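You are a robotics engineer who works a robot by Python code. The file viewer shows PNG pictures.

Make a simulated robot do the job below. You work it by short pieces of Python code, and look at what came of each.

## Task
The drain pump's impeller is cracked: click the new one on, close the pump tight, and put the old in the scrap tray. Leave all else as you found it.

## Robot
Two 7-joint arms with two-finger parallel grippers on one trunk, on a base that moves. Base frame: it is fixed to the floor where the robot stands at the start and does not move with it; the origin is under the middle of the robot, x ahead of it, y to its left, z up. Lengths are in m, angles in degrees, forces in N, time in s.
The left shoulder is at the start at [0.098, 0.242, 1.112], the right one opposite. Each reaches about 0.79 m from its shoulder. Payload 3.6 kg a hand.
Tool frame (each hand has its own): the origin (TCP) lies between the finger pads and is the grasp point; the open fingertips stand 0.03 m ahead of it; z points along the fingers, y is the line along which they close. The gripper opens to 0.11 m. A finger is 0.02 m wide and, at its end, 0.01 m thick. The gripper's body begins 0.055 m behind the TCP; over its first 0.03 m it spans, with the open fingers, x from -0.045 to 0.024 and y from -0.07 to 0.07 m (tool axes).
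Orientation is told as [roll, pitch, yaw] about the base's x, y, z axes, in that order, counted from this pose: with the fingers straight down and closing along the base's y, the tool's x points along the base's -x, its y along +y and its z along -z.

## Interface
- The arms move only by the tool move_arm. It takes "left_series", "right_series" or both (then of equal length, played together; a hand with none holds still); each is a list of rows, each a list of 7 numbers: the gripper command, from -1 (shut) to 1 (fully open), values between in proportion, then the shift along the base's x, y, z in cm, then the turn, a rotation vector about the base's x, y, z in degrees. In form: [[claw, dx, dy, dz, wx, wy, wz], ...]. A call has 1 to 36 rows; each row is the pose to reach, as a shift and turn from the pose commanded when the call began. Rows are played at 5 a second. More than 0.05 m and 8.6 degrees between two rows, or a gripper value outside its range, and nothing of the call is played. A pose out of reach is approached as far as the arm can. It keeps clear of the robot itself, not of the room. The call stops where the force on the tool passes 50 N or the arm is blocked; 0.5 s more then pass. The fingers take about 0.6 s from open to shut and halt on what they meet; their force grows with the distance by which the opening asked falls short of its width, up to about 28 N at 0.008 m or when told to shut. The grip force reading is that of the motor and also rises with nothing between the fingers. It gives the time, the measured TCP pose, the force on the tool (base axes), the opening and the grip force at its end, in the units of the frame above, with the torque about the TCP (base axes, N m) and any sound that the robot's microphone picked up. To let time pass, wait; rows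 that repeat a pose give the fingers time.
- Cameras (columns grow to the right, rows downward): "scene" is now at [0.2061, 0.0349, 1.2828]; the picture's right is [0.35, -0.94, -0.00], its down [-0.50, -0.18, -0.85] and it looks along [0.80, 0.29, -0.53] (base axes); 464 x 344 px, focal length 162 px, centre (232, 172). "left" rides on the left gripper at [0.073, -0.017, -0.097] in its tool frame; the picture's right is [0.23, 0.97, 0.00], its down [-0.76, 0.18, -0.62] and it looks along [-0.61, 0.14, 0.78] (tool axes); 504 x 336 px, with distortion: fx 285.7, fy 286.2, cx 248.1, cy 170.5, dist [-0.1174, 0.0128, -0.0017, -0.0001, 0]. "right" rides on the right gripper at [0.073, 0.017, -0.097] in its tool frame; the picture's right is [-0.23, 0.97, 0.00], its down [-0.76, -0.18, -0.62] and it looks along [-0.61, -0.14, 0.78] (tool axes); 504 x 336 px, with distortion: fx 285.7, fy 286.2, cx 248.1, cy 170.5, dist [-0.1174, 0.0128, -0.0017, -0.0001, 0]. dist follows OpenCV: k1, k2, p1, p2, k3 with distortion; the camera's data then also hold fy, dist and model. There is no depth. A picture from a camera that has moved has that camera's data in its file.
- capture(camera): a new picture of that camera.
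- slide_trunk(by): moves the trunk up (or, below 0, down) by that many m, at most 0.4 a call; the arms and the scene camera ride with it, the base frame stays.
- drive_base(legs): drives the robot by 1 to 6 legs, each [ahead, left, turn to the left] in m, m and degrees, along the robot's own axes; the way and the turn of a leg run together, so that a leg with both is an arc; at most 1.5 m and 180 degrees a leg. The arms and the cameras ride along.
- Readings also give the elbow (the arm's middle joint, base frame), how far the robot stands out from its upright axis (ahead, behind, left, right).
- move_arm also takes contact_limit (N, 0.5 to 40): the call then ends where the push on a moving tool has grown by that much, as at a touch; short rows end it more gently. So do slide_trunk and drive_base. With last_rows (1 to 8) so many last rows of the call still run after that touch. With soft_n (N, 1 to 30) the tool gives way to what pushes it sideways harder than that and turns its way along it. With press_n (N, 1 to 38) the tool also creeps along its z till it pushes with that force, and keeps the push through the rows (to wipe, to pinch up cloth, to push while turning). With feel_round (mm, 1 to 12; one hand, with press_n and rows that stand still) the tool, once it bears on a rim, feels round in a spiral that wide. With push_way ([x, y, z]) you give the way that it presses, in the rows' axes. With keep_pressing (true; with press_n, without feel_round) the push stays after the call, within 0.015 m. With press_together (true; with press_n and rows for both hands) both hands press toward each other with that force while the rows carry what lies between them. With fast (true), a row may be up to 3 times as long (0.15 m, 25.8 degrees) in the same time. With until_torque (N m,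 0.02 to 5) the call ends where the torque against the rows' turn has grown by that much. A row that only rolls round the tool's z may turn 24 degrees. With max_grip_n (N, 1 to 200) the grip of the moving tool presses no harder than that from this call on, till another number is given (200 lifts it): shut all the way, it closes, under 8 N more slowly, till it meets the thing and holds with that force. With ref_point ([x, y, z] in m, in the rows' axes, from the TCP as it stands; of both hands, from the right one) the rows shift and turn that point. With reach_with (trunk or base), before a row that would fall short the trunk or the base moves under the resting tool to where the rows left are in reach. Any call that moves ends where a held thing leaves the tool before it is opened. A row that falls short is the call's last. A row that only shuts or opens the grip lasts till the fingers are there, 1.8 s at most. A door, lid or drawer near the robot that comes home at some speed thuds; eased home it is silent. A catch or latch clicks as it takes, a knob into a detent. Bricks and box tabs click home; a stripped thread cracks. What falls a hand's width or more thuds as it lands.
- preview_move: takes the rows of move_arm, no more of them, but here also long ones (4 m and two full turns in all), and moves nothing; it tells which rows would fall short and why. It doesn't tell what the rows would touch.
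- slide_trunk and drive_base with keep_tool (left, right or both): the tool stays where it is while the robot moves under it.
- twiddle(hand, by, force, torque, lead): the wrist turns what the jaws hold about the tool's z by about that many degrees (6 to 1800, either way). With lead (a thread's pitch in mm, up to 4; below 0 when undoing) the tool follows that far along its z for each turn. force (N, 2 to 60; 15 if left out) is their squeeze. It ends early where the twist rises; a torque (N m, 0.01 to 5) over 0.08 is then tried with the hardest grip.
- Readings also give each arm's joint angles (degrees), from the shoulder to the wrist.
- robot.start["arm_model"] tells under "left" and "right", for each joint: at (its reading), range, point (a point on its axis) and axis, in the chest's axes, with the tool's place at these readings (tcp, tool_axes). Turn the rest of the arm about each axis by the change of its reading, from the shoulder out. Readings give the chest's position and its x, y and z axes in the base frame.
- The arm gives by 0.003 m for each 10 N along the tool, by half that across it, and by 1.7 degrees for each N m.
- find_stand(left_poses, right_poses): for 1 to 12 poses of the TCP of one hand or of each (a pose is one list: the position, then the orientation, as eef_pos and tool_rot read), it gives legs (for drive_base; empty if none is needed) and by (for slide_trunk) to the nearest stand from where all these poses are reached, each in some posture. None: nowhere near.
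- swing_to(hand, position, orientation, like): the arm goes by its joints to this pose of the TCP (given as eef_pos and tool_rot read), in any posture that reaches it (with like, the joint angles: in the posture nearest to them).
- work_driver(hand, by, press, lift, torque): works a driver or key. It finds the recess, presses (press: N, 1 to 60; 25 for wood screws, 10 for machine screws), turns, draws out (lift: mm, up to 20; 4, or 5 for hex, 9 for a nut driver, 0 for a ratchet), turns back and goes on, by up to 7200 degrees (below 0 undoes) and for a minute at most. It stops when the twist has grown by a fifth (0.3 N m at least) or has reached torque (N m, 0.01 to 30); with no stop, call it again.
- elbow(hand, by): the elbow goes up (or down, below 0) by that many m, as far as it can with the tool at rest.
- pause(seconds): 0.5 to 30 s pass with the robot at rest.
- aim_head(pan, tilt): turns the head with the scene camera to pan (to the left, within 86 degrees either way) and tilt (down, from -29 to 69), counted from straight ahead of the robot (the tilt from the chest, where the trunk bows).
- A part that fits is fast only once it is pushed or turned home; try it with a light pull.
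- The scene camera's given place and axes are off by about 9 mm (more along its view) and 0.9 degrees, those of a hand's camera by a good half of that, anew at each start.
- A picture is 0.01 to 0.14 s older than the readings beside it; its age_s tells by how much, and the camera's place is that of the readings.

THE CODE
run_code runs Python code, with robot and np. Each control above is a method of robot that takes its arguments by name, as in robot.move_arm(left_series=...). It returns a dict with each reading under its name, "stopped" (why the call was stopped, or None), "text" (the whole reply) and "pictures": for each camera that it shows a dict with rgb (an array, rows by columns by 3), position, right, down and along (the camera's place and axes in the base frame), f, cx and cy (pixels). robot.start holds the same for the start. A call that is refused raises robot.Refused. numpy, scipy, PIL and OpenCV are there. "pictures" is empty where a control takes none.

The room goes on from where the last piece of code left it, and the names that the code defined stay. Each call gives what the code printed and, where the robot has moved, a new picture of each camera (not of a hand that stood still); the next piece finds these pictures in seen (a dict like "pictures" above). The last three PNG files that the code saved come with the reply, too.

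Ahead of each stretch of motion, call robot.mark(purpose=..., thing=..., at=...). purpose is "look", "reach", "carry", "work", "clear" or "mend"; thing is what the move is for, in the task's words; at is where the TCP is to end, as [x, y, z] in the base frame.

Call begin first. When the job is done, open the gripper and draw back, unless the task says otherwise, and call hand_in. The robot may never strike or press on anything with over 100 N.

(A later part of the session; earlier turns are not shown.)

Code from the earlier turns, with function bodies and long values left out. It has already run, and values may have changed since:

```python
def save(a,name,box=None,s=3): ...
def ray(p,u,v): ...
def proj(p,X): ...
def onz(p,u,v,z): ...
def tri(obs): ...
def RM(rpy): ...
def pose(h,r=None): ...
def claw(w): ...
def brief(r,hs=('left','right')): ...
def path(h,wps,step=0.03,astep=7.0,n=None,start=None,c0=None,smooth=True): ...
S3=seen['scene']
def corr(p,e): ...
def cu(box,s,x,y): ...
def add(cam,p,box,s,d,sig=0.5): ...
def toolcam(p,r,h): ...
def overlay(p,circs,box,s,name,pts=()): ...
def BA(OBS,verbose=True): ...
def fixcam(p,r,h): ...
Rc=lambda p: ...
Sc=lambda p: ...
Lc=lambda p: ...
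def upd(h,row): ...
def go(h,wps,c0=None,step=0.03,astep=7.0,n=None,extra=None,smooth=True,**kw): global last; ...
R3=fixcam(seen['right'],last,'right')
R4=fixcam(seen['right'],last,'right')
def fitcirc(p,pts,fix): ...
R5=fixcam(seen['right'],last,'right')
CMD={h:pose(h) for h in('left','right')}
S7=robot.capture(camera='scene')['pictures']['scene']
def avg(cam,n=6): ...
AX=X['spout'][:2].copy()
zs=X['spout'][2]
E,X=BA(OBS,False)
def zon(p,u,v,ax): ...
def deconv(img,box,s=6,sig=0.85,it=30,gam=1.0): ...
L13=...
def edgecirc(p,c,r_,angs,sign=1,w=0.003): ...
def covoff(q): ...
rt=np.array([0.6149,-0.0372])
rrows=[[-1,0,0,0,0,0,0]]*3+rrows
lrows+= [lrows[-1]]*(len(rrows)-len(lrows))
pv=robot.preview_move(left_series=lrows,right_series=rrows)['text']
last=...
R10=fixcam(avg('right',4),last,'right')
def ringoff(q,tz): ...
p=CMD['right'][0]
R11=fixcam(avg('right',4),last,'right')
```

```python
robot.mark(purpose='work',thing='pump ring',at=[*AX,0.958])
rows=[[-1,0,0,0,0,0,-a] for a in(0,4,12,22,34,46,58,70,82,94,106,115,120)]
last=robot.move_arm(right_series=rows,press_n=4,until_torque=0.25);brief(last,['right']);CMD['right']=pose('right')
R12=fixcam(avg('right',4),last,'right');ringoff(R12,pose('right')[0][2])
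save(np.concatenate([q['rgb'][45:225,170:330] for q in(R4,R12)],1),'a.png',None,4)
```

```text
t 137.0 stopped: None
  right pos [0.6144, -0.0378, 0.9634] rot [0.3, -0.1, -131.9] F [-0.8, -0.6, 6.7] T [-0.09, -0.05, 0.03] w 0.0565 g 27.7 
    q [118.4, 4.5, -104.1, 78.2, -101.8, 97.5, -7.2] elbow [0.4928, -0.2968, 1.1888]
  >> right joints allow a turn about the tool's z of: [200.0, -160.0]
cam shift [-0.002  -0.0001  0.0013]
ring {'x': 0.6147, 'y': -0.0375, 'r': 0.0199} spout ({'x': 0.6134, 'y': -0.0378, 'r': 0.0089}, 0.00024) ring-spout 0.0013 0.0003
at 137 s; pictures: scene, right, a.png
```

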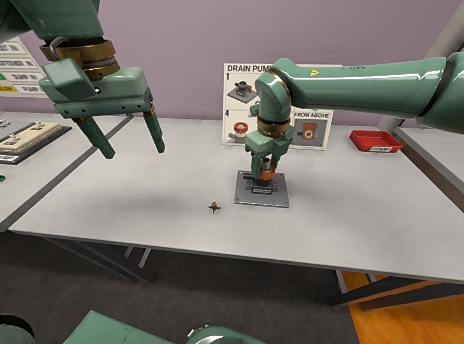

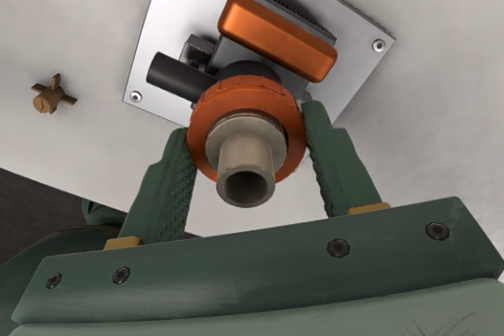

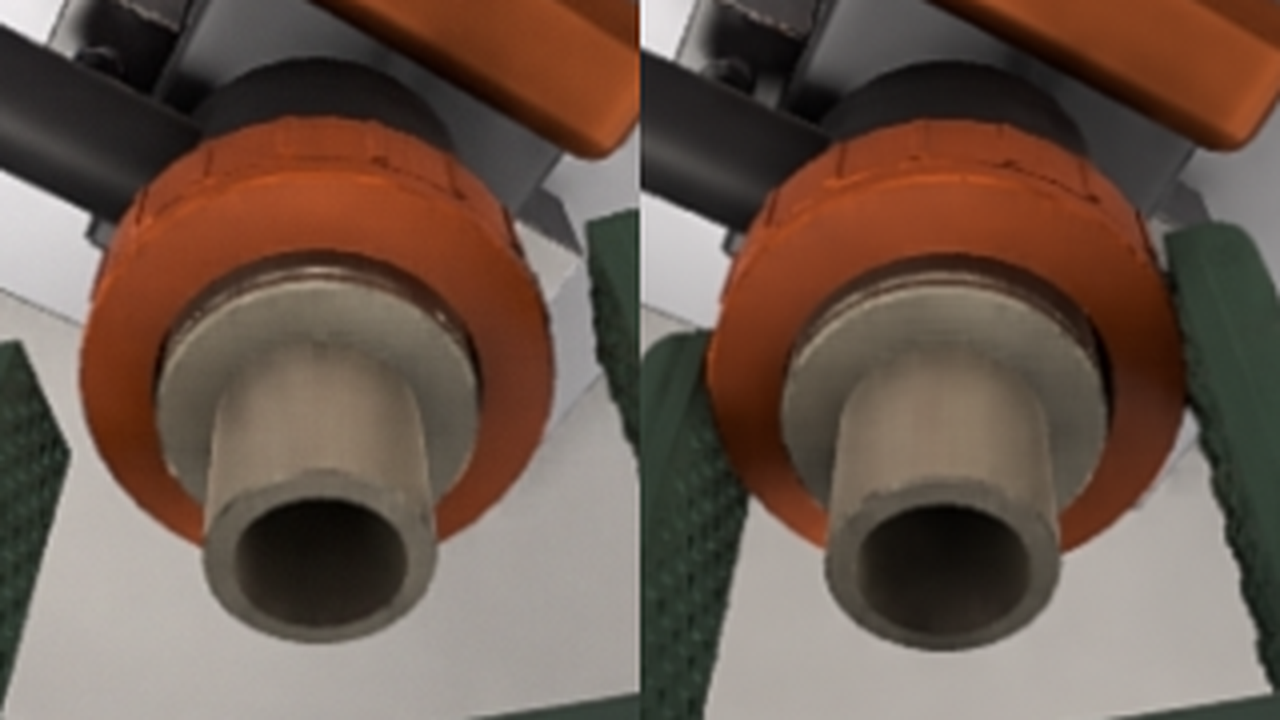

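```python
robot.mark(purpose='work',thing='pump ring',at=[*AX,0.958])
last=robot.twiddle(hand='right',by=1100,force=20,lead=2)
brief(last,['right']);CMD['right']=pose('right')
R13=fixcam(avg('right',4),last,'right')
save(np.concatenate([q['rgb'][45:235,170:330] for q in(R3,R13)],1),'a.png',None,4)
```

```text
t 181.5 stopped: it turns too hard, or the strokes slip, at about 0.93 N m
  right pos [0.6135, -0.0376, 0.9582] rot [-0.1, -0.7, -177.0] F [0.3, -0.3, 1.4] T [-0.02, 0.02, 0.01] w 0.0724 g 0.1 
    q [119.0, 4.1, -106.0, 77.7, -98.9, 95.8, 37.6] elbow [0.4897, -0.2959, 1.1919]
  >> fingers rolled: 1005.0
  >> strokes: 9
  >> stopped: it turns too hard, or the strokes slip, at about 0.93 N m
cam shift [-0.0031 -0.0013 -0.0002]
at 182 s; pictures: scene, right, a.png
```

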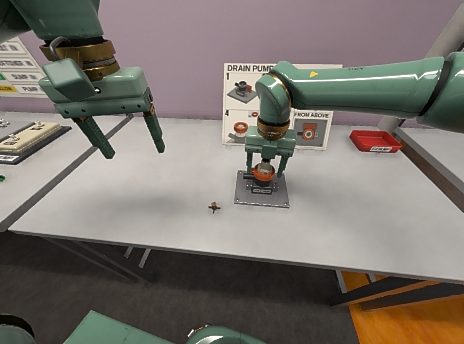

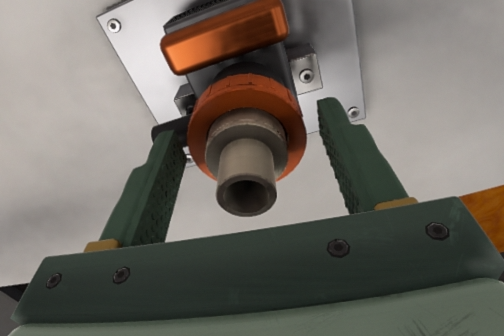

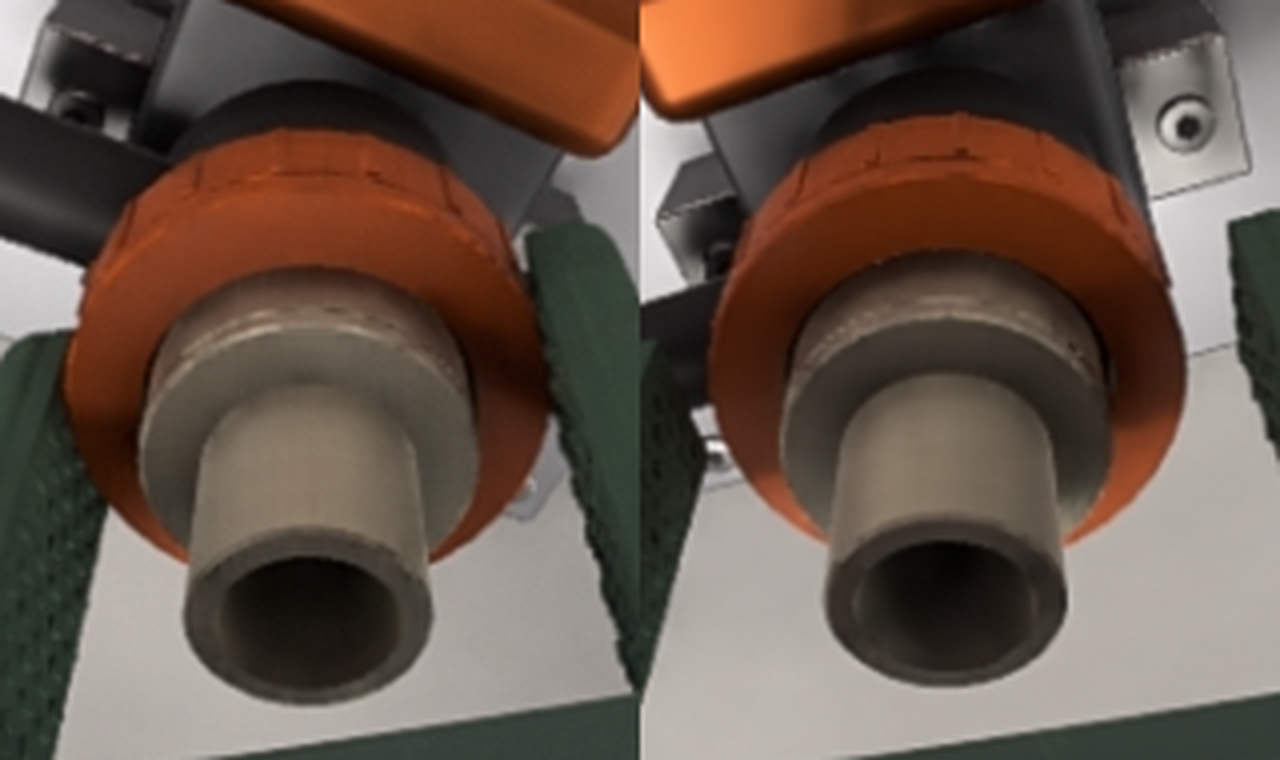

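```python
for n_,q,a0 in(('found',R3,32),('now',R13,-10)):
    b=fitcirc(Rc(q),edgecirc(Rc(q),[*AX,zs],0.0088,np.arange(a0-100,a0+101,10),1,0.002),dict(z=zs))
    rgb=np.asarray(q['rgb'],float);qq=dict(Rc(q));qq['rgb']=np.repeat((100*(rgb[...,0]-rgb[...,2])/(rgb.sum(2)+20)+20)[...,None],3,2)
    pts=edgecirc(qq,[*AX,0.942],0.0199,np.arange(a0-70,a0+71,10),1,0.003)
    print(n_,b,fitcirc(Rc(q),pts,dict(x=b[0]['x'],y=b[0]['y'],r=0.0199)))
save(S7['rgb'],'a.png',(335,112,425,167),12)
save(S3['rgb'],'b.png',(232,125,287,160),18)
```

```text
found ({'x': 0.6143, 'y': -0.0383, 'r': 0.0087}, 0.00019) ({'z': 0.9409}, 0.0004)
now ({'x': 0.6158, 'y': -0.0372, 'r': 0.0084}, 0.00216) ({'z': 0.9457}, 0.00108)
at 182 s; pictures: a.png, b.png
```

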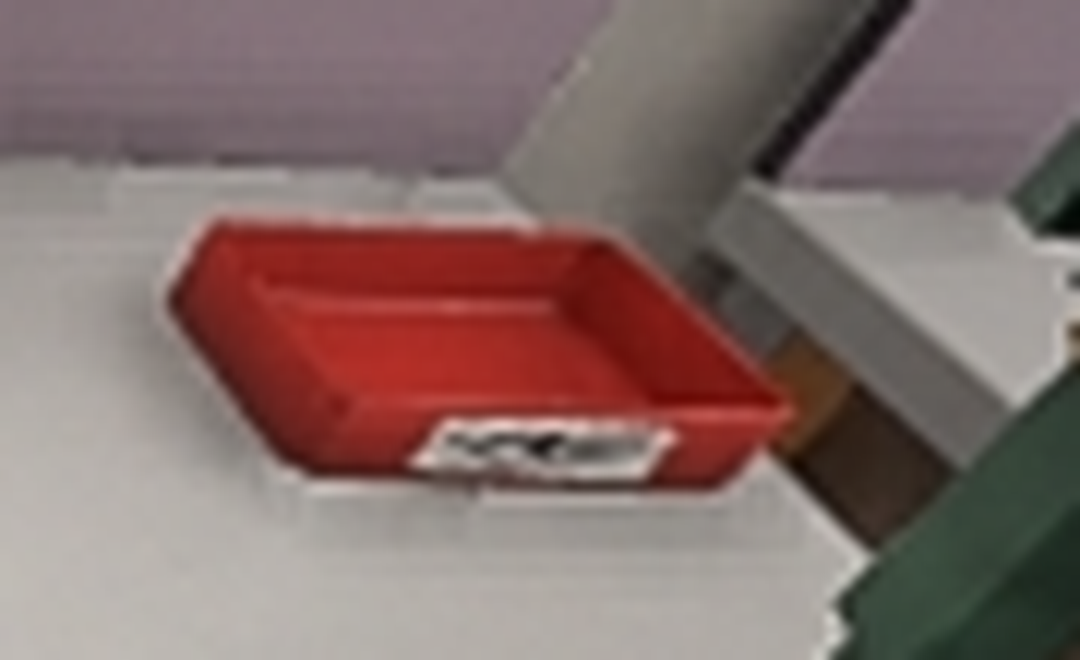

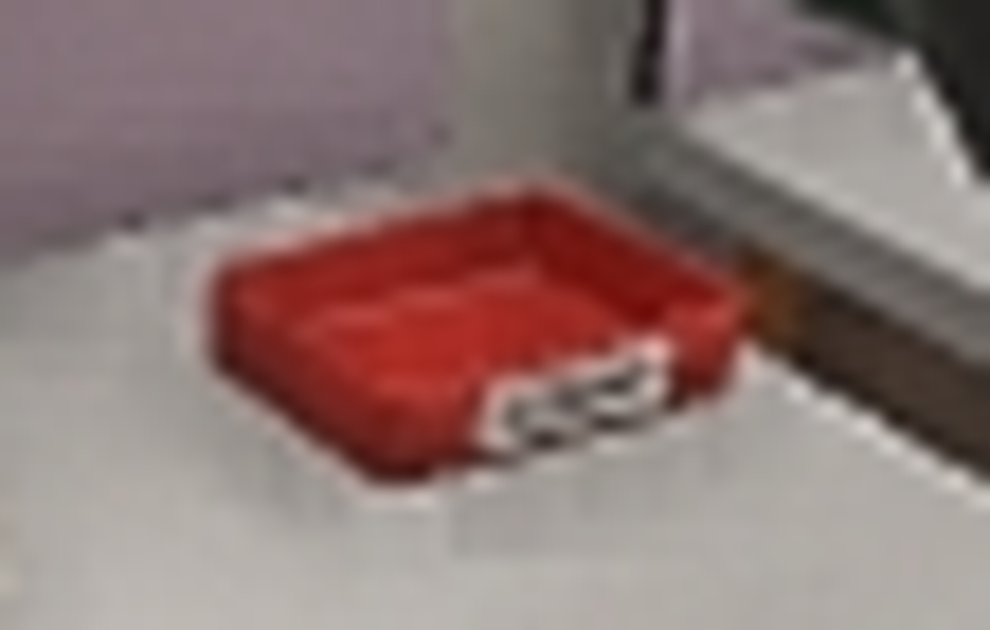

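```python
for n_,q,pp in(('found',R3,[(310,266),(308,616)]),('now',R13,[(308,251),(306,600)])):
    c=onz(Rc(q),*cu((170,45),4,*pp[1]),zs);print(n_,c,fitcirc(Rc(q),[cu((170,45),4,*pp[0])],dict(x=c[0],y=c[1],r=0.0199)))
for z in(0.849,):
    print([onz(Sc(S7),*cu((335,112),12,*q),z) for q in[(165,300),(290,472),(725,492)]])
    print([onz(Sc(S3),*cu((232,125),18,*q),z) for q in[(212,352),(380,490),(722,395)]])
for z in(0.875,0.88):
    print(z,[onz(Sc(S7),*cu((335,112),12,*q),z) for q in[(212,220),(340,402),(795,410),(605,235)]])
    print(z,[onz(Sc(S3),*cu((232,125),18,*q),z) for q in[(215,275),(385,402),(745,297),(540,185)]])
print('far edge',[onz(Sc(S7),*cu((335,112),12,*q),0.849) for q in[(0,155),(495,180),(870,550)]])
print('near edge',[onz(Sc(S7),u,v,0.849) for u,v in[(9,229),(460,279)]])
print('old',onz(Rc(R12),40,104,0.8724),onz(Lc(L13),395.5,153,0.8724))
for o in([0,0,-90],[0,-35,-20],[0,-50,-20]):
    print(o,robot.find_stand(right_poses=[[0.97,-0.47,0.92,*o]])['text'])
```

```text
found [ 0.6151 -0.0376  0.9759] ({'z': 0.9421}, 0.0)
now [ 0.614  -0.0373  0.9759] ({'z': 0.9412}, 0.0)
[array([ 1.0087, -0.3798,  0.849 ]), array([ 0.9067, -0.3959,  0.849 ]), array([ 0.9282, -0.5309,  0.849 ])]
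[array([ 1.0118, -0.3817,  0.849 ]), array([ 0.9057, -0.3924,  0.849 ]), array([ 0.9249, -0.5227,  0.849 ])]
0.875 [array([ 1.0235, -0.3869,  0.875 ]), array([ 0.9112, -0.3989,  0.875 ]), array([ 0.9403, -0.5392,  0.875 ]), array([ 1.0447, -0.521 ,  0.875 ])]
0.875 [array([ 1.0148, -0.3831,  0.875 ]), array([ 0.9123, -0.3953,  0.875 ]), array([ 0.9388, -0.5356,  0.875 ]), array([ 1.0436, -0.5176,  0.875 ])]
0.88 [array([ 1.0138, -0.3823,  0.88  ]), array([ 0.903 , -0.3942,  0.88  ]), array([ 0.9317, -0.5327,  0.88  ]), array([ 1.0347, -0.5147,  0.88  ])]
0.88 [array([ 1.0046, -0.3786,  0.88  ]), array([ 0.9034, -0.3907,  0.88  ]), array([ 0.9296, -0.5292,  0.88  ]), array([ 1.033 , -0.5114,  0.88  ])]
far edge [array([ 1.1085, -0.3398,  0.849 ]), array([ 1.1323, -0.5275,  0.849 ]), array([ 0.9056, -0.5627,  0.849 ])]
near edge [array([0.3204, 0.5991, 0.849 ]), array([ 0.4756, -0.4809,  0.849 ])]
old [0.5156 0.0864 0.8724] [0.5137 0.0863 0.8724]
[0, 0, -90] legs: [[0.225, -0.225, 0.0], [0.0, 0.0, 30.0]]
by: 0.1
[0, -35, -20] legs: [[0.15, -0.075, 0.0], [0.0, 0.0, 15.0]]
by: 0.0
[0, -50, -20] legs: [[0.075, -0.075, 0.0], [0.0, 0.0, 15.0]]
by: -0.1
at 182 s; pictures: scene
```

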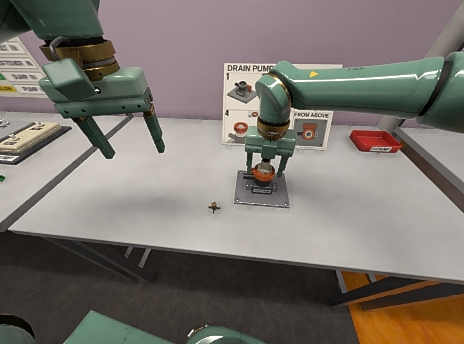

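```python
OLD=np.array([0.5155,0.0855]);p=CMD['right'][0];o=[0,0,-177]
rrows=path('right',[(p+[-0.004,0,0.03],o,claw(0.072)),(p+[-0.045,0.002,0.045],o,claw(0.072)),([0.535,0.03,0.985],o,claw(0.05)),([OLD[0]+0.002,OLD[1]-0.008,0.945],o,claw(0.034)),([*OLD,0.914],o,claw(0.032))],start=CMD['right'],step=0.022)
lrows=path('left',[([0.42,0.30,1.14],[0,0,20],1)],start=CMD['left'],c0=claw(0.08),n=8);lrows+=[lrows[-1]]*(len(rrows)-8)
pv=robot.preview_move(left_series=lrows,right_series=rrows)['text'];print(pv)
if 'short' not in pv:
    robot.mark(purpose='reach',thing='old impeller',at=[*OLD,0.892])
    last=robot.move_arm(left_series=lrows,right_series=rrows);upd('left',lrows[-1]);upd('right',rrows[-1]);brief(last)
    R14=fixcam(avg('right',3),last,'right');S19=avg('scene',3)
    overlay(Rc(R14),[([*OLD,0.8724],0.007)],(195,50,305,150),9,'a.png')
    save(S19['rgb'],'b.png',(190,140,300,225),9)
```

```text
left hand would fall short: row 8, 9, 10, 11, 12, 13, 14, 15, 16 (row 8: joint 1, 7 at its end (1 is at the shoulder); short by 0.005 m and 0.0 degrees; another posture of the arm reaches the last pose; with reach_with the robot looks for a place from which the rows are in reach)
at 182 s; pictures: scene
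```

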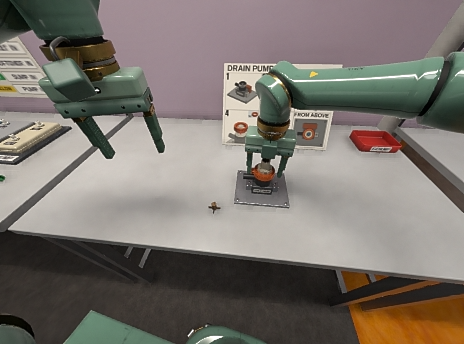

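```python
lrows=path('left',[([0.45,0.31,1.1],[0,0,45],1)],start=CMD['left'],c0=claw(0.08),n=8);lrows+=[lrows[-1]]*(len(rrows)-8)
pv=robot.preview_move(left_series=lrows,right_series=rrows)['text'];print(pv)
if 'short' not in pv:
    robot.mark(purpose='reach',thing='old impeller',at=[*OLD,0.892])
    last=robot.move_arm(left_series=lrows,right_series=rrows);upd('left',lrows[-1]);upd('right',rrows[-1]);brief(last)
    R14=fixcam(avg('right',3),last,'right');S19=avg('scene',3)
    overlay(Rc(R14),[([*OLD,0.8724],0.007)],(195,50,305,150),9,'a.png')
    save(S19['rgb'],'b.png',(190,140,300,225),9)
```

```text
every row is in reach
t 185.2 stopped: None
  left pos [0.4478, 0.3109, 1.1009] rot [0.2, 0.0, 44.8] F [-0.8, 0.0, 0.1] T [-0.01, 0.01, 0.01] w 0.1085 g 0.1 
    q [139.9, 79.7, -92.7, 122.3, -128.4, 152.2, -151.0] elbow [0.253, 0.4826, 1.1606]
  right pos [0.5162, 0.0865, 0.9136] rot [0.4, -0.1, -176.6] F [-0.4, -0.6, 0.1] T [0.0, 0.0, 0.01] w 0.034 g 0.1 
    q [114.5, -14.8, -104.2, 76.3, -101.4, 91.6, 57.2] elbow [0.4793, -0.1947, 1.1676]
  >> left joints allow a turn about the tool's z of: [20.0, -330.0]
  >> right joints allow a turn about the tool's z of: [120.0, -230.0]
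cam shift [-0.0019  0.0012  0.0003]
at 185 s; pictures: scene, right, left, a.png, b.png
```

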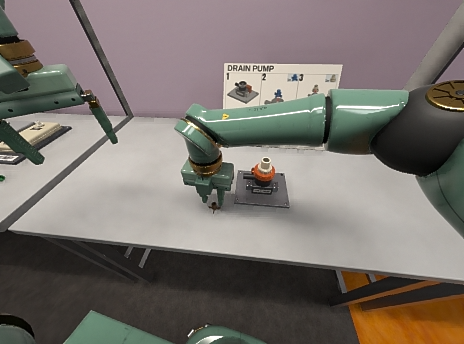

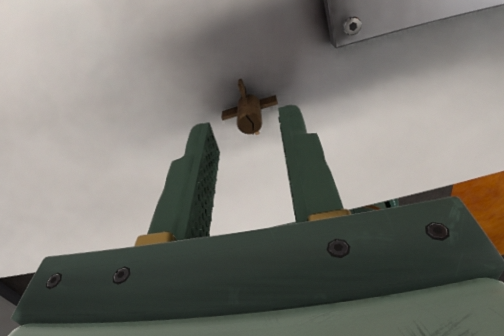

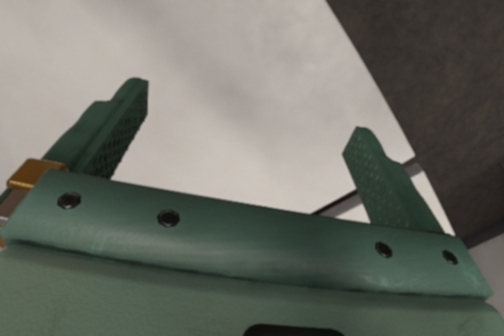

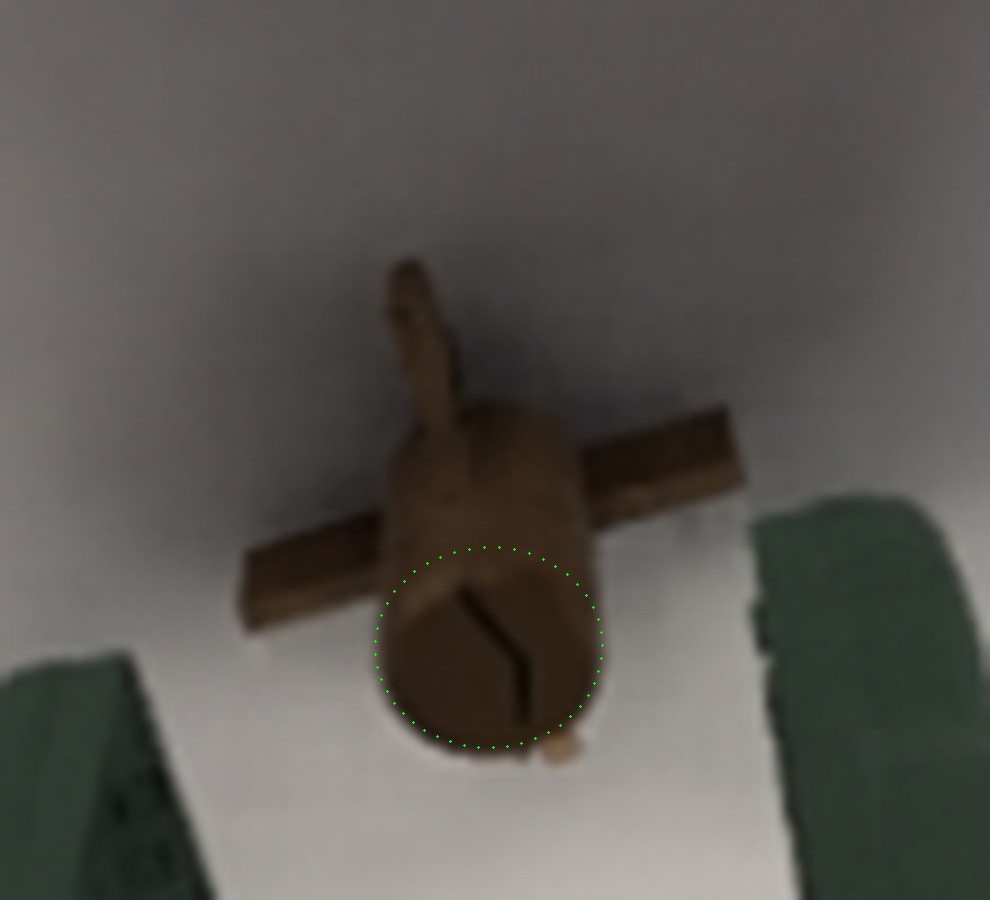

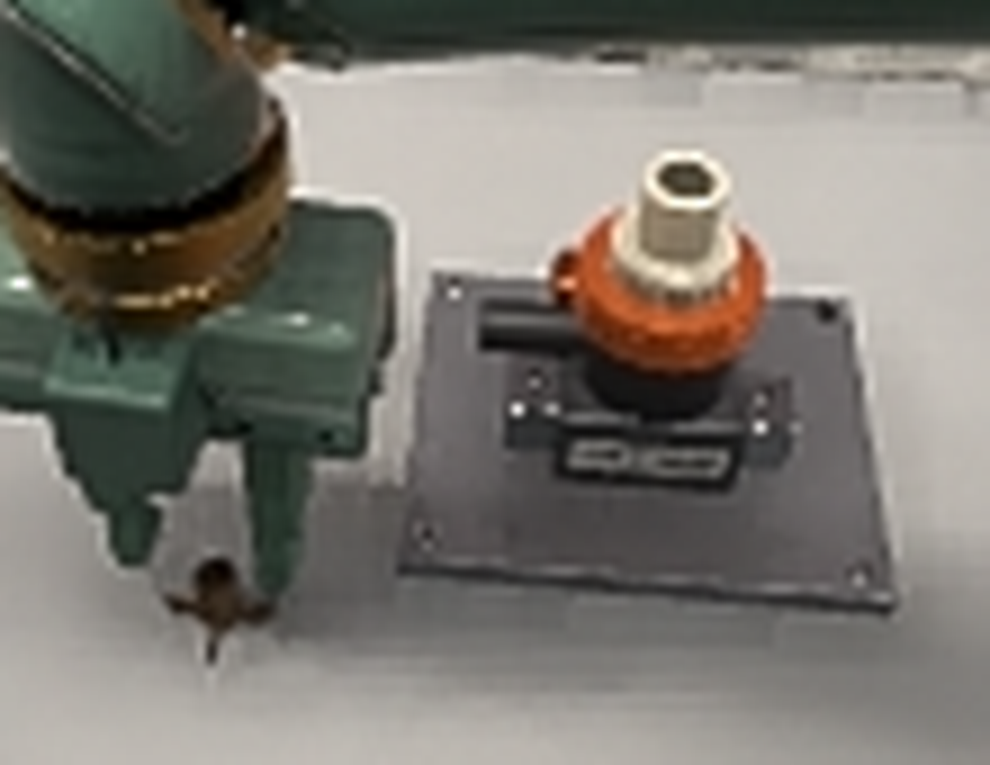

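```python
o=[0,0,-177]
go('right',[([OLD[0]-0.0005,OLD[1]-0.0005,0.892],o,claw(0.026))],c0=claw(0.032),step=0.009,extra=[-1,-1])
if 0.011<last['right_gripper_width']<0.015:
    OLDZ=pose('right')[0][2]
    robot.mark(purpose='carry',thing='old impeller',at=[0.96,-0.455,0.896])
    go('right',[([*OLD,0.94],o,-1),([0.51,0.04,1.0],o,-1),([0.52,-0.1,1.02],o,-1),([0.55,-0.42,1.02],o,-1)],step=0.035)
    print(last['robot x, y, heading'],last['stands out'])
```

```text
t 187.3 stopped: None
  right pos [0.5167, 0.0847, 0.8911] rot [0.4, 0.1, -176.5] F [-0.1, 0.3, 0.4] T [0.0, 0.0, 0.01] w 0.0129 g 27.8 
    q [112.2, -15.0, -105.8, 76.7, -102.9, 89.4, 59.0] elbow [0.4786, -0.1934, 1.1517]
  >> right joints allow a turn about the tool's z of: [140.0, -230.0]
  cmd (array([0.515, 0.085, 0.892]), array([   0.,    0., -177.]))
t 192.0 stopped: None
  right pos [0.5514, -0.4207, 1.0197] rot [0.2, 0.0, -176.4] F [0.4, -0.6, -0.4] T [0.0, 0.04, -0.05] w 0.0129 g 27.9 
    q [142.0, 67.2, -119.2, 109.7, -111.4, 113.2, -1.4] elbow [0.3091, -0.5776, 1.1899]
  >> right joints allow a turn about the tool's z of: [180.0, -170.0]
  cmd (array([ 0.55, -0.42,  1.02]), array([   0.,    0., -177.]))
[0.0871, -0.0596, 0.6] [0.562, 0.32, 0.61, 0.592]
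at 192 s; pictures: scene, right
```

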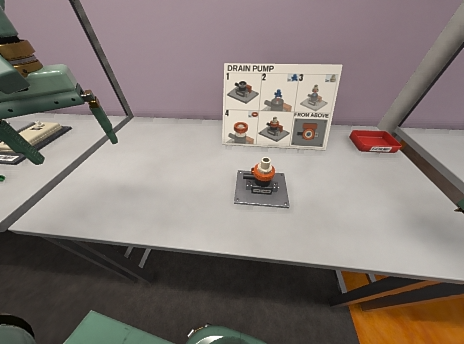

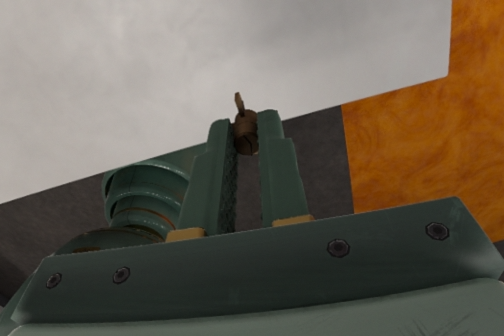

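```python
S20=seen['scene'];R15=fixcam(seen['right'],last,'right')
for z in(0.25,0.4,0.55,0.7,0.8):
    print(z,'knee(scene)',onz(Sc(S20),222,324,z)[:2],'base corner',onz(Sc(S20),93,311,z)[:2],'knee(hand)',onz(Rc(R15),140,162,z)[:2],onz(Rc(R15),103,180,z)[:2],'thigh',onz(Rc(R15),130,212,z)[:2])
print('table corner',onz(Rc(R15),448,74,0.849),'leg',onz(Sc(S20),338,303,0.0),onz(Sc(S20),338,303,0.15))
print('sheet right',onz(Sc(S20),326,150,0.849))
save(np.clip(255*(R15['rgb']/255)**0.6,0,255),'a.png',(0,120,260,280),4)
save(np.clip(255*(S20['rgb']/255)**0.6,0,255),'b.png',(0,220,464,344),2.6)
```

```text
cam shift [ 0.0004 -0.0012 -0.0015]
0.25 knee(scene) [0.2889 0.0263] base corner [0.1803 0.6356] knee(hand) [0.0506 0.0858] [-0.01    0.2804] thigh [-0.2089  0.2483]
0.4 knee(scene) [0.2877 0.0174] base corner [0.1953 0.536 ] knee(hand) [ 0.1503 -0.0039] [0.1001 0.1571] thigh [-0.0644  0.1305]
0.55 knee(scene) [0.2865 0.0085] base corner [0.2103 0.4365] knee(hand) [ 0.25   -0.0937] [0.2103 0.0337] thigh [0.0801 0.0128]
0.7 knee(scene) [ 0.2853 -0.0004] base corner [0.2252 0.337 ] knee(hand) [ 0.3497 -0.1834] [ 0.3205 -0.0896] thigh [ 0.2246 -0.105 ]
0.8 knee(scene) [ 0.2846 -0.0063] base corner [0.2352 0.2706] knee(hand) [ 0.4162 -0.2432] [ 0.3939 -0.1718] thigh [ 0.321  -0.1836]
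table corner [ 0.5027 -0.6196  0.849 ] leg [ 0.5524 -0.6111  0.    ] [ 0.52   -0.5422  0.15  ]
sheet right [ 0.88   -0.2687  0.849 ]
at 192 s; pictures: a.png, b.png
```

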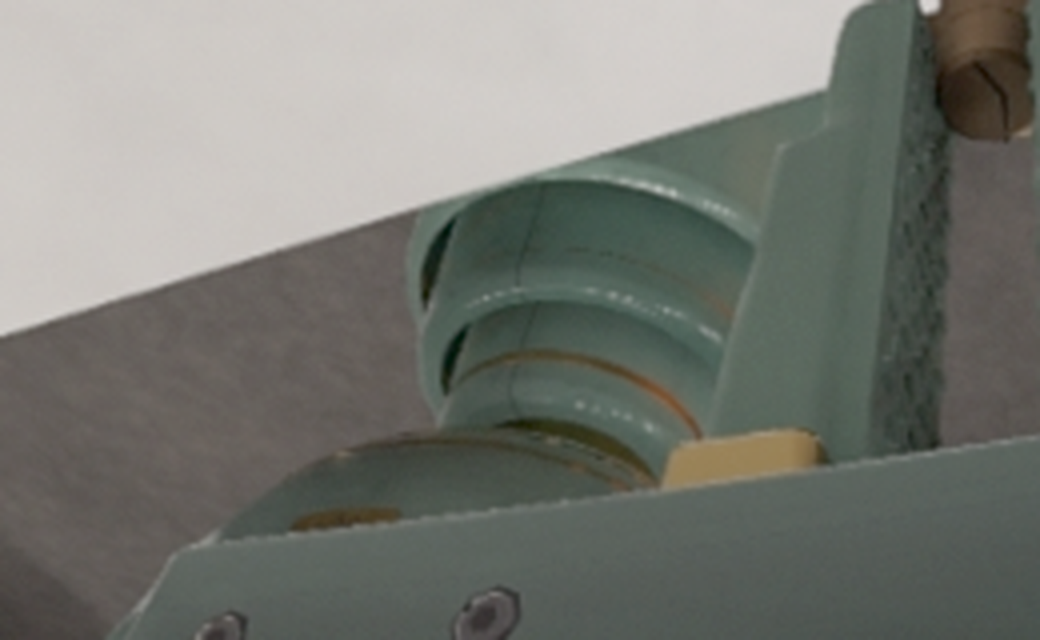

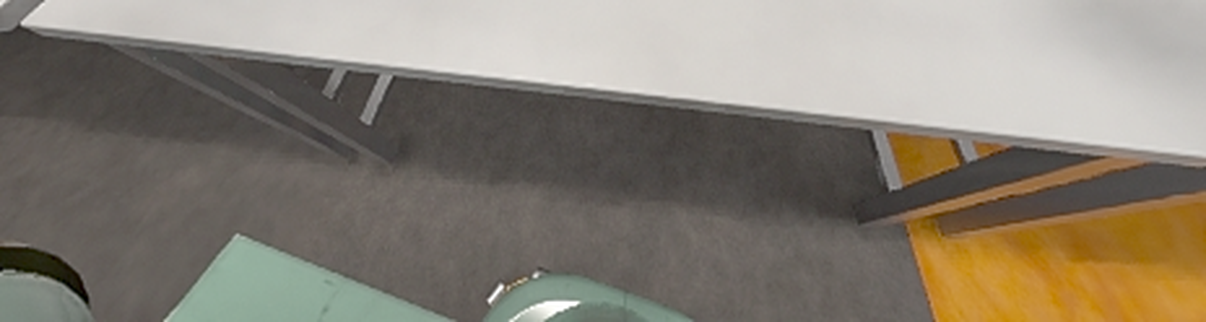

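```python
d=np.array([0.19-0.087,-0.30+0.06]);th=np.radians(30)
v=np.array([[np.cos(th/2),np.sin(th/2)],[-np.sin(th/2),np.cos(th/2)]])@d/(np.sin(th/2)/(th/2));print(v)
TR=np.array([0.963,-0.455])
robot.mark(purpose='carry',thing='old impeller',at=[*TR,0.896])
last=robot.drive_base(legs=[[float(v[0]),float(v[1]),30]]);brief(last);print(last['robot x, y, heading'])
CMD={h:pose(h) for h in('left','right')}
yaw=CMD['right'][1][2]
wps=[([TR[0]-0.04,TR[1]+0.01,0.985],[0,0,yaw],-1),([*TR,0.955],[0,0,yaw],-1)]
pv=robot.preview_move(right_series=path('right',wps+[([*TR,0.895],[0,0,yaw],-1)]))['text'];print(pv)
if not last['stopped'] and 'short' not in pv:
    go('right',wps,step=0.028)
    R16=fixcam(avg('right',3),last,'right')
    overlay(Rc(R16),[([*TR,0.852],0.018)],(0,0,504,240),2.4,'a.png')
```

```text
[ 0.0378 -0.2615]
t 194.2 stopped: None
  left pos [0.3184, 0.2018, 1.1003] rot [0.2, -0.1, 74.6] F [0.8, -0.5, 0.6] T [0.0, 0.0, -0.06] w 0.1085 g 0.0 
    q [139.9, 79.7, -92.7, 122.3, -128.4, 152.2, -151.0] elbow [0.0637, 0.2579, 1.1612]
  right pos [0.7723, -0.3814, 1.0192] rot [0.2, -0.1, -146.8] F [0.5, -0.1, -0.5] T [0.01, 0.0, 0.03] w 0.0129 g 27.8 
    q [142.0, 67.3, -119.2, 109.9, -111.4, 113.2, -1.3] elbow [0.6398, -0.6367, 1.1906]
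[0.1908, -0.2928, 29.9]
every row is in reach
t 196.8 stopped: None
  right pos [0.9608, -0.456, 0.9562] rot [0.2, -0.1, -146.8] F [0.3, -0.2, 0.5] T [-0.04, 0.01, 0.0] w 0.0129 g 27.9 
    q [121.1, 52.3, -120.2, 52.3, -103.8, 102.4, -38.9] elbow [0.688, -0.5558, 1.1625]
  >> right joints allow a turn about the tool's z of: [210.0, -130.0]
  cmd (array([ 0.963, -0.455,  0.955]), array([   0. ,    0. , -146.8]))
cam shift [-0.0011 -0.0015 -0.0002]
at 197 s; pictures: scene, right, left, a.png
```

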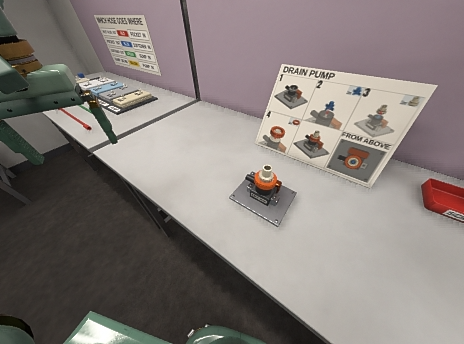

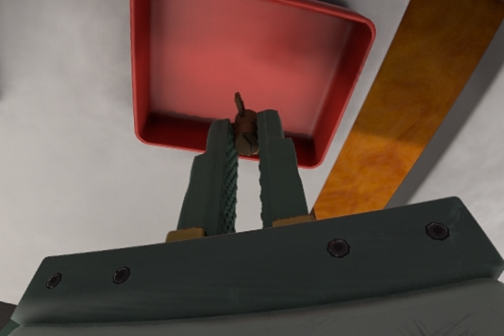

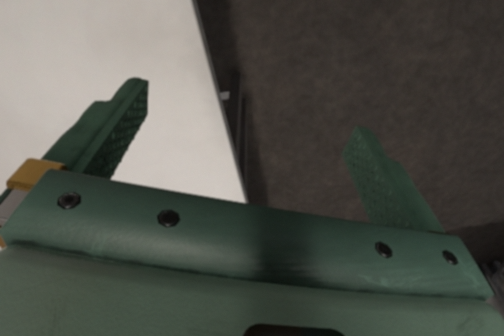

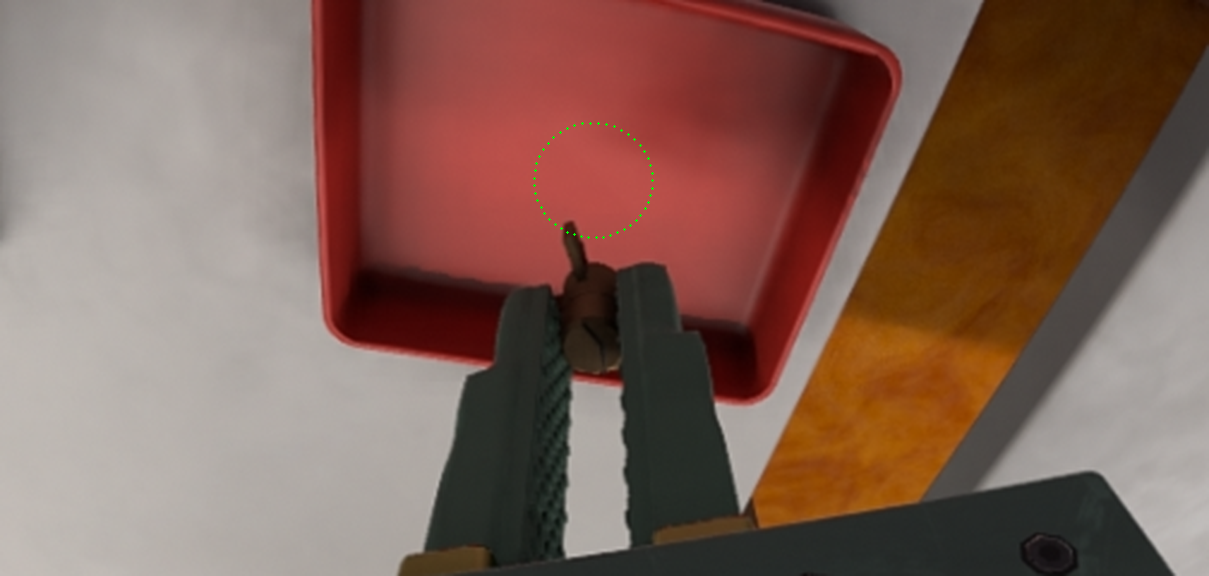

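```python
S21=avg('scene',3)
save(S21['rgb'],'a.png',(404,170,464,230),14)
go('right',[([*TR,0.905],[0,0,yaw],-1)],step=0.018)
go('right',[([*TR,0.885],[0,0,yaw],-1)],n=9,smooth=False,contact_limit=2.5)
```

```text
t 198.1 stopped: None
  right pos [0.9608, -0.4551, 0.9056] rot [0.2, -0.1, -146.8] F [-0.2, 0.7, 0.5] T [-0.03, 0.01, 0.0] w 0.0129 g 27.6 
    q [114.3, 53.0, -117.9, 53.1, -102.1, 95.4, -35.2] elbow [0.6955, -0.558, 1.139]
  >> right joints allow a turn about the tool's z of: [210.0, -130.0]
  cmd (array([ 0.963, -0.455,  0.905]), array([   0. ,    0. , -146.8]))
t 199.9 stopped: stopped in row 7 (right hand): the force on the tool changed by as much as was asked; the commanded pose now lies on the row's line, as far along as the tool got
  right pos [0.9617, -0.4529, 0.8956] rot [0.3, 0.0, -146.8] F [0.1, 0.3, 1.3] T [0.04, -0.08, 0.01] w 0.0129 g 27.9 
    q [112.9, 52.9, -117.5, 53.0, -101.7, 94.0, -34.5] elbow [0.6934, -0.5568, 1.1359]
  >> right joints allow a turn about the tool's z of: [210.0, -130.0]
  >> stopped in row 7 (right hand): the force on the tool changed by as much as was asked; the commanded pose now lies on the row's line, as far along as the tool got
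  cmd (array([ 0.9617, -0.4529,  0.8956]), array([   0.3,    0. , -146.8]))
at 200 s; pictures: scene, right, a.png
```

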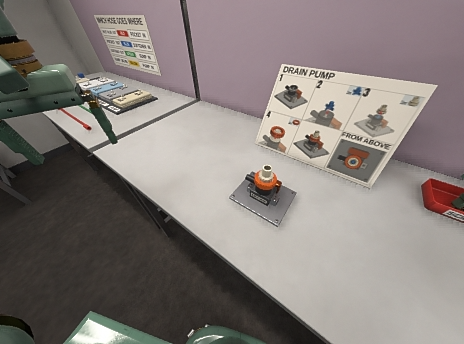

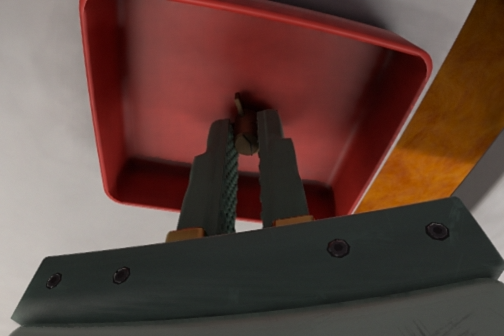

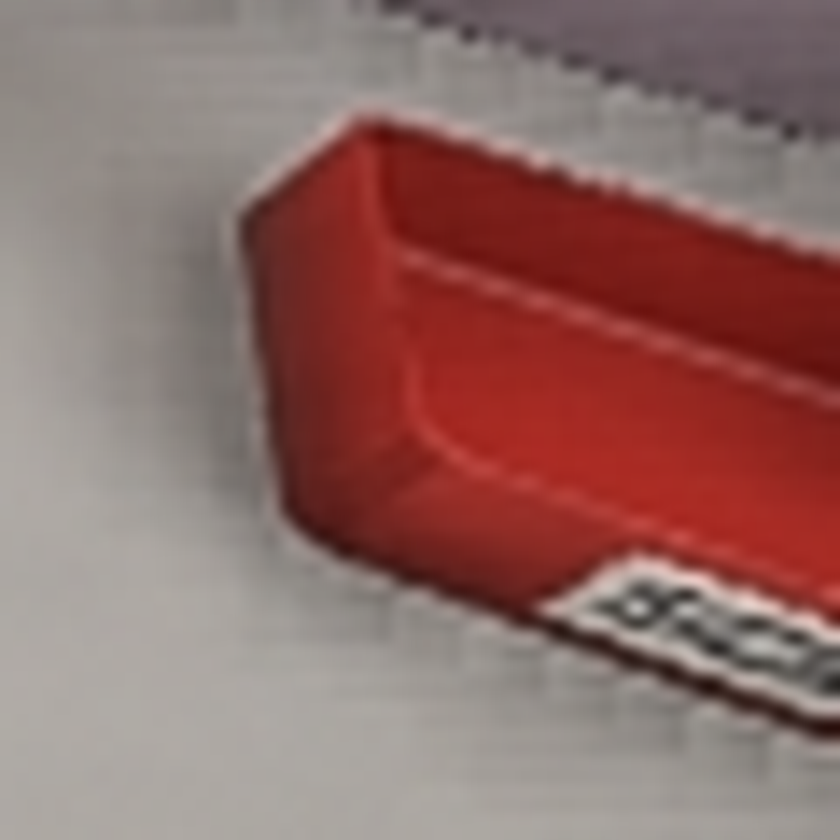

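```python
p=CMD['right'][0];o=[0,0,yaw];end=[0.76,-0.47,1.1]
robot.mark(purpose='clear',thing='old impeller',at=end)
last=robot.move_arm(right_series=[[claw(0.034),0,0,0,0,0,0]])
go('right',[(p+[0,0,0.045],o,claw(0.034)),(p+[-0.04,0,0.1],o,claw(0.06)),(end,o,1)],step=0.03)
robot.mark(purpose='look',thing='scrap tray',at=end)
last=robot.aim_head(pan=-22,tilt=40);brief(last)
S22=avg('scene',4)
u,v=proj(Sc(S22),[*TR,0.86]);u,v=int(u),int(v)
save(S22['rgb'],'a.png',(u-36,v-28,u+36,v+28),13)
u,v=proj(Sc(S22),[*AX,0.92]);u,v=int(u),int(v)
save(S22['rgb'],'b.png',(u-55,v-50,u+65,v+55),8)
```

```text
t 203.7 stopped: None
  right pos [0.7605, -0.4703, 1.0992] rot [0.1, 0.1, -146.8] F [-0.7, 0.4, 0.3] T [-0.03, -0.03, 0.01] w 0.1088 g 0.0 
    q [155.1, 78.3, -115.5, 107.0, -130.7, 145.9, -31.9] elbow [0.6011, -0.6859, 1.1729]
  >> right joints allow a turn about the tool's z of: [210.0, -140.0]
  cmd (array([ 0.76, -0.47,  1.1 ]), array([   0. ,    0. , -146.8]))
t 205.1 stopped: None
  left pos [0.3188, 0.201, 1.1003] rot [0.2, -0.1, 74.5] F [-0.8, 0.1, 0.2] T [0.03, 0.03, -0.01] w 0.1085 g 0.1 
    q [139.7, 79.7, -92.7, 122.4, -128.3, 152.0, -150.8] elbow [0.0655, 0.2539, 1.1599]
  right pos [0.7601, -0.4702, 1.0995] rot [-0.1, -0.2, -146.9] F [0.3, 0.9, 0.0] T [-0.02, -0.01, -0.01] w 0.1088 g 0.1 
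    q [155.1, 78.2, -115.5, 106.9, -130.7, 146.1, -32.0] elbow [0.6038, -0.6839, 1.1765]
at 205 s; pictures: scene, right, a.png, b.png
```

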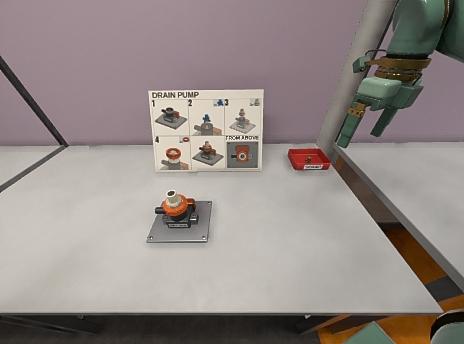

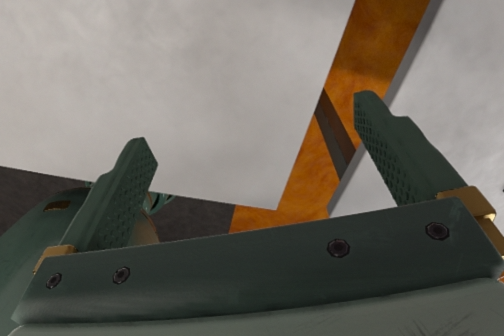

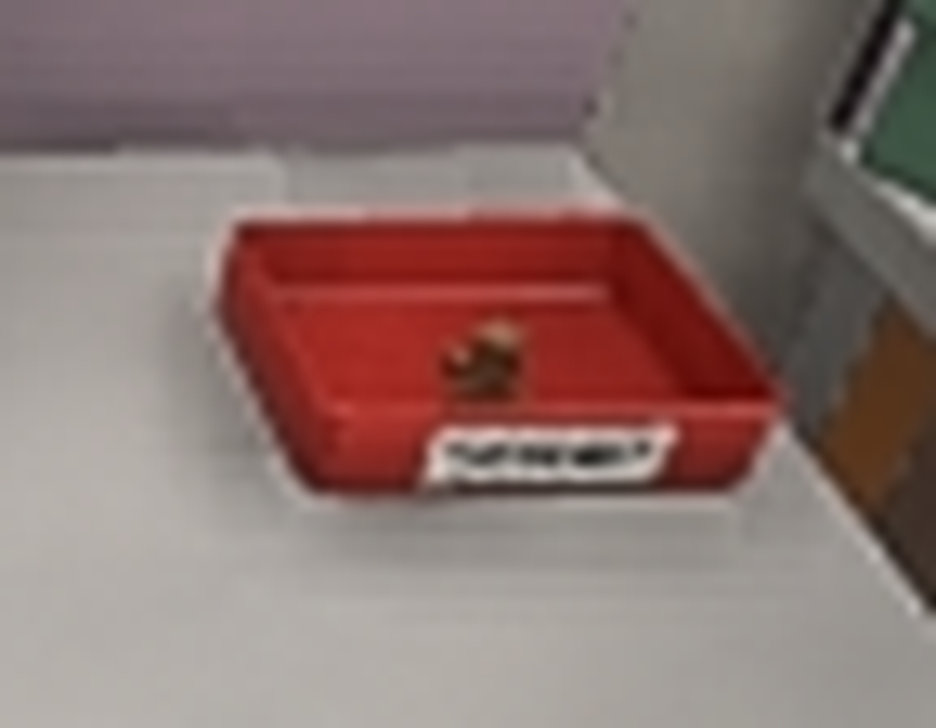

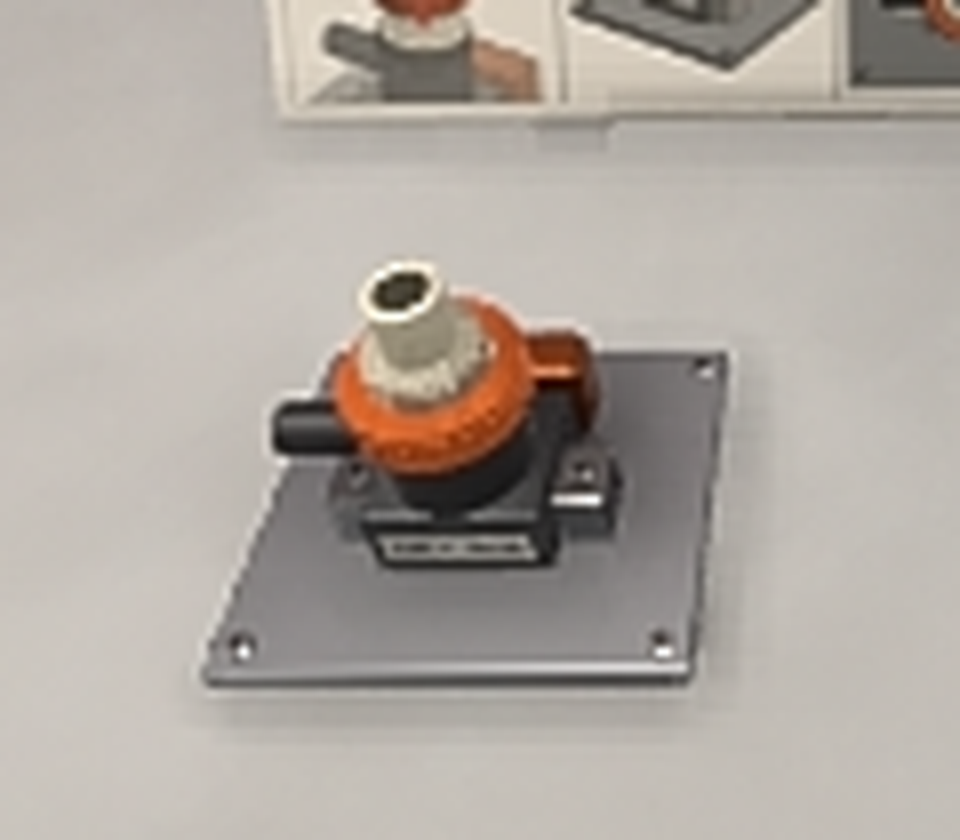

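Request:
hand_in()

```text
Handed in.
```

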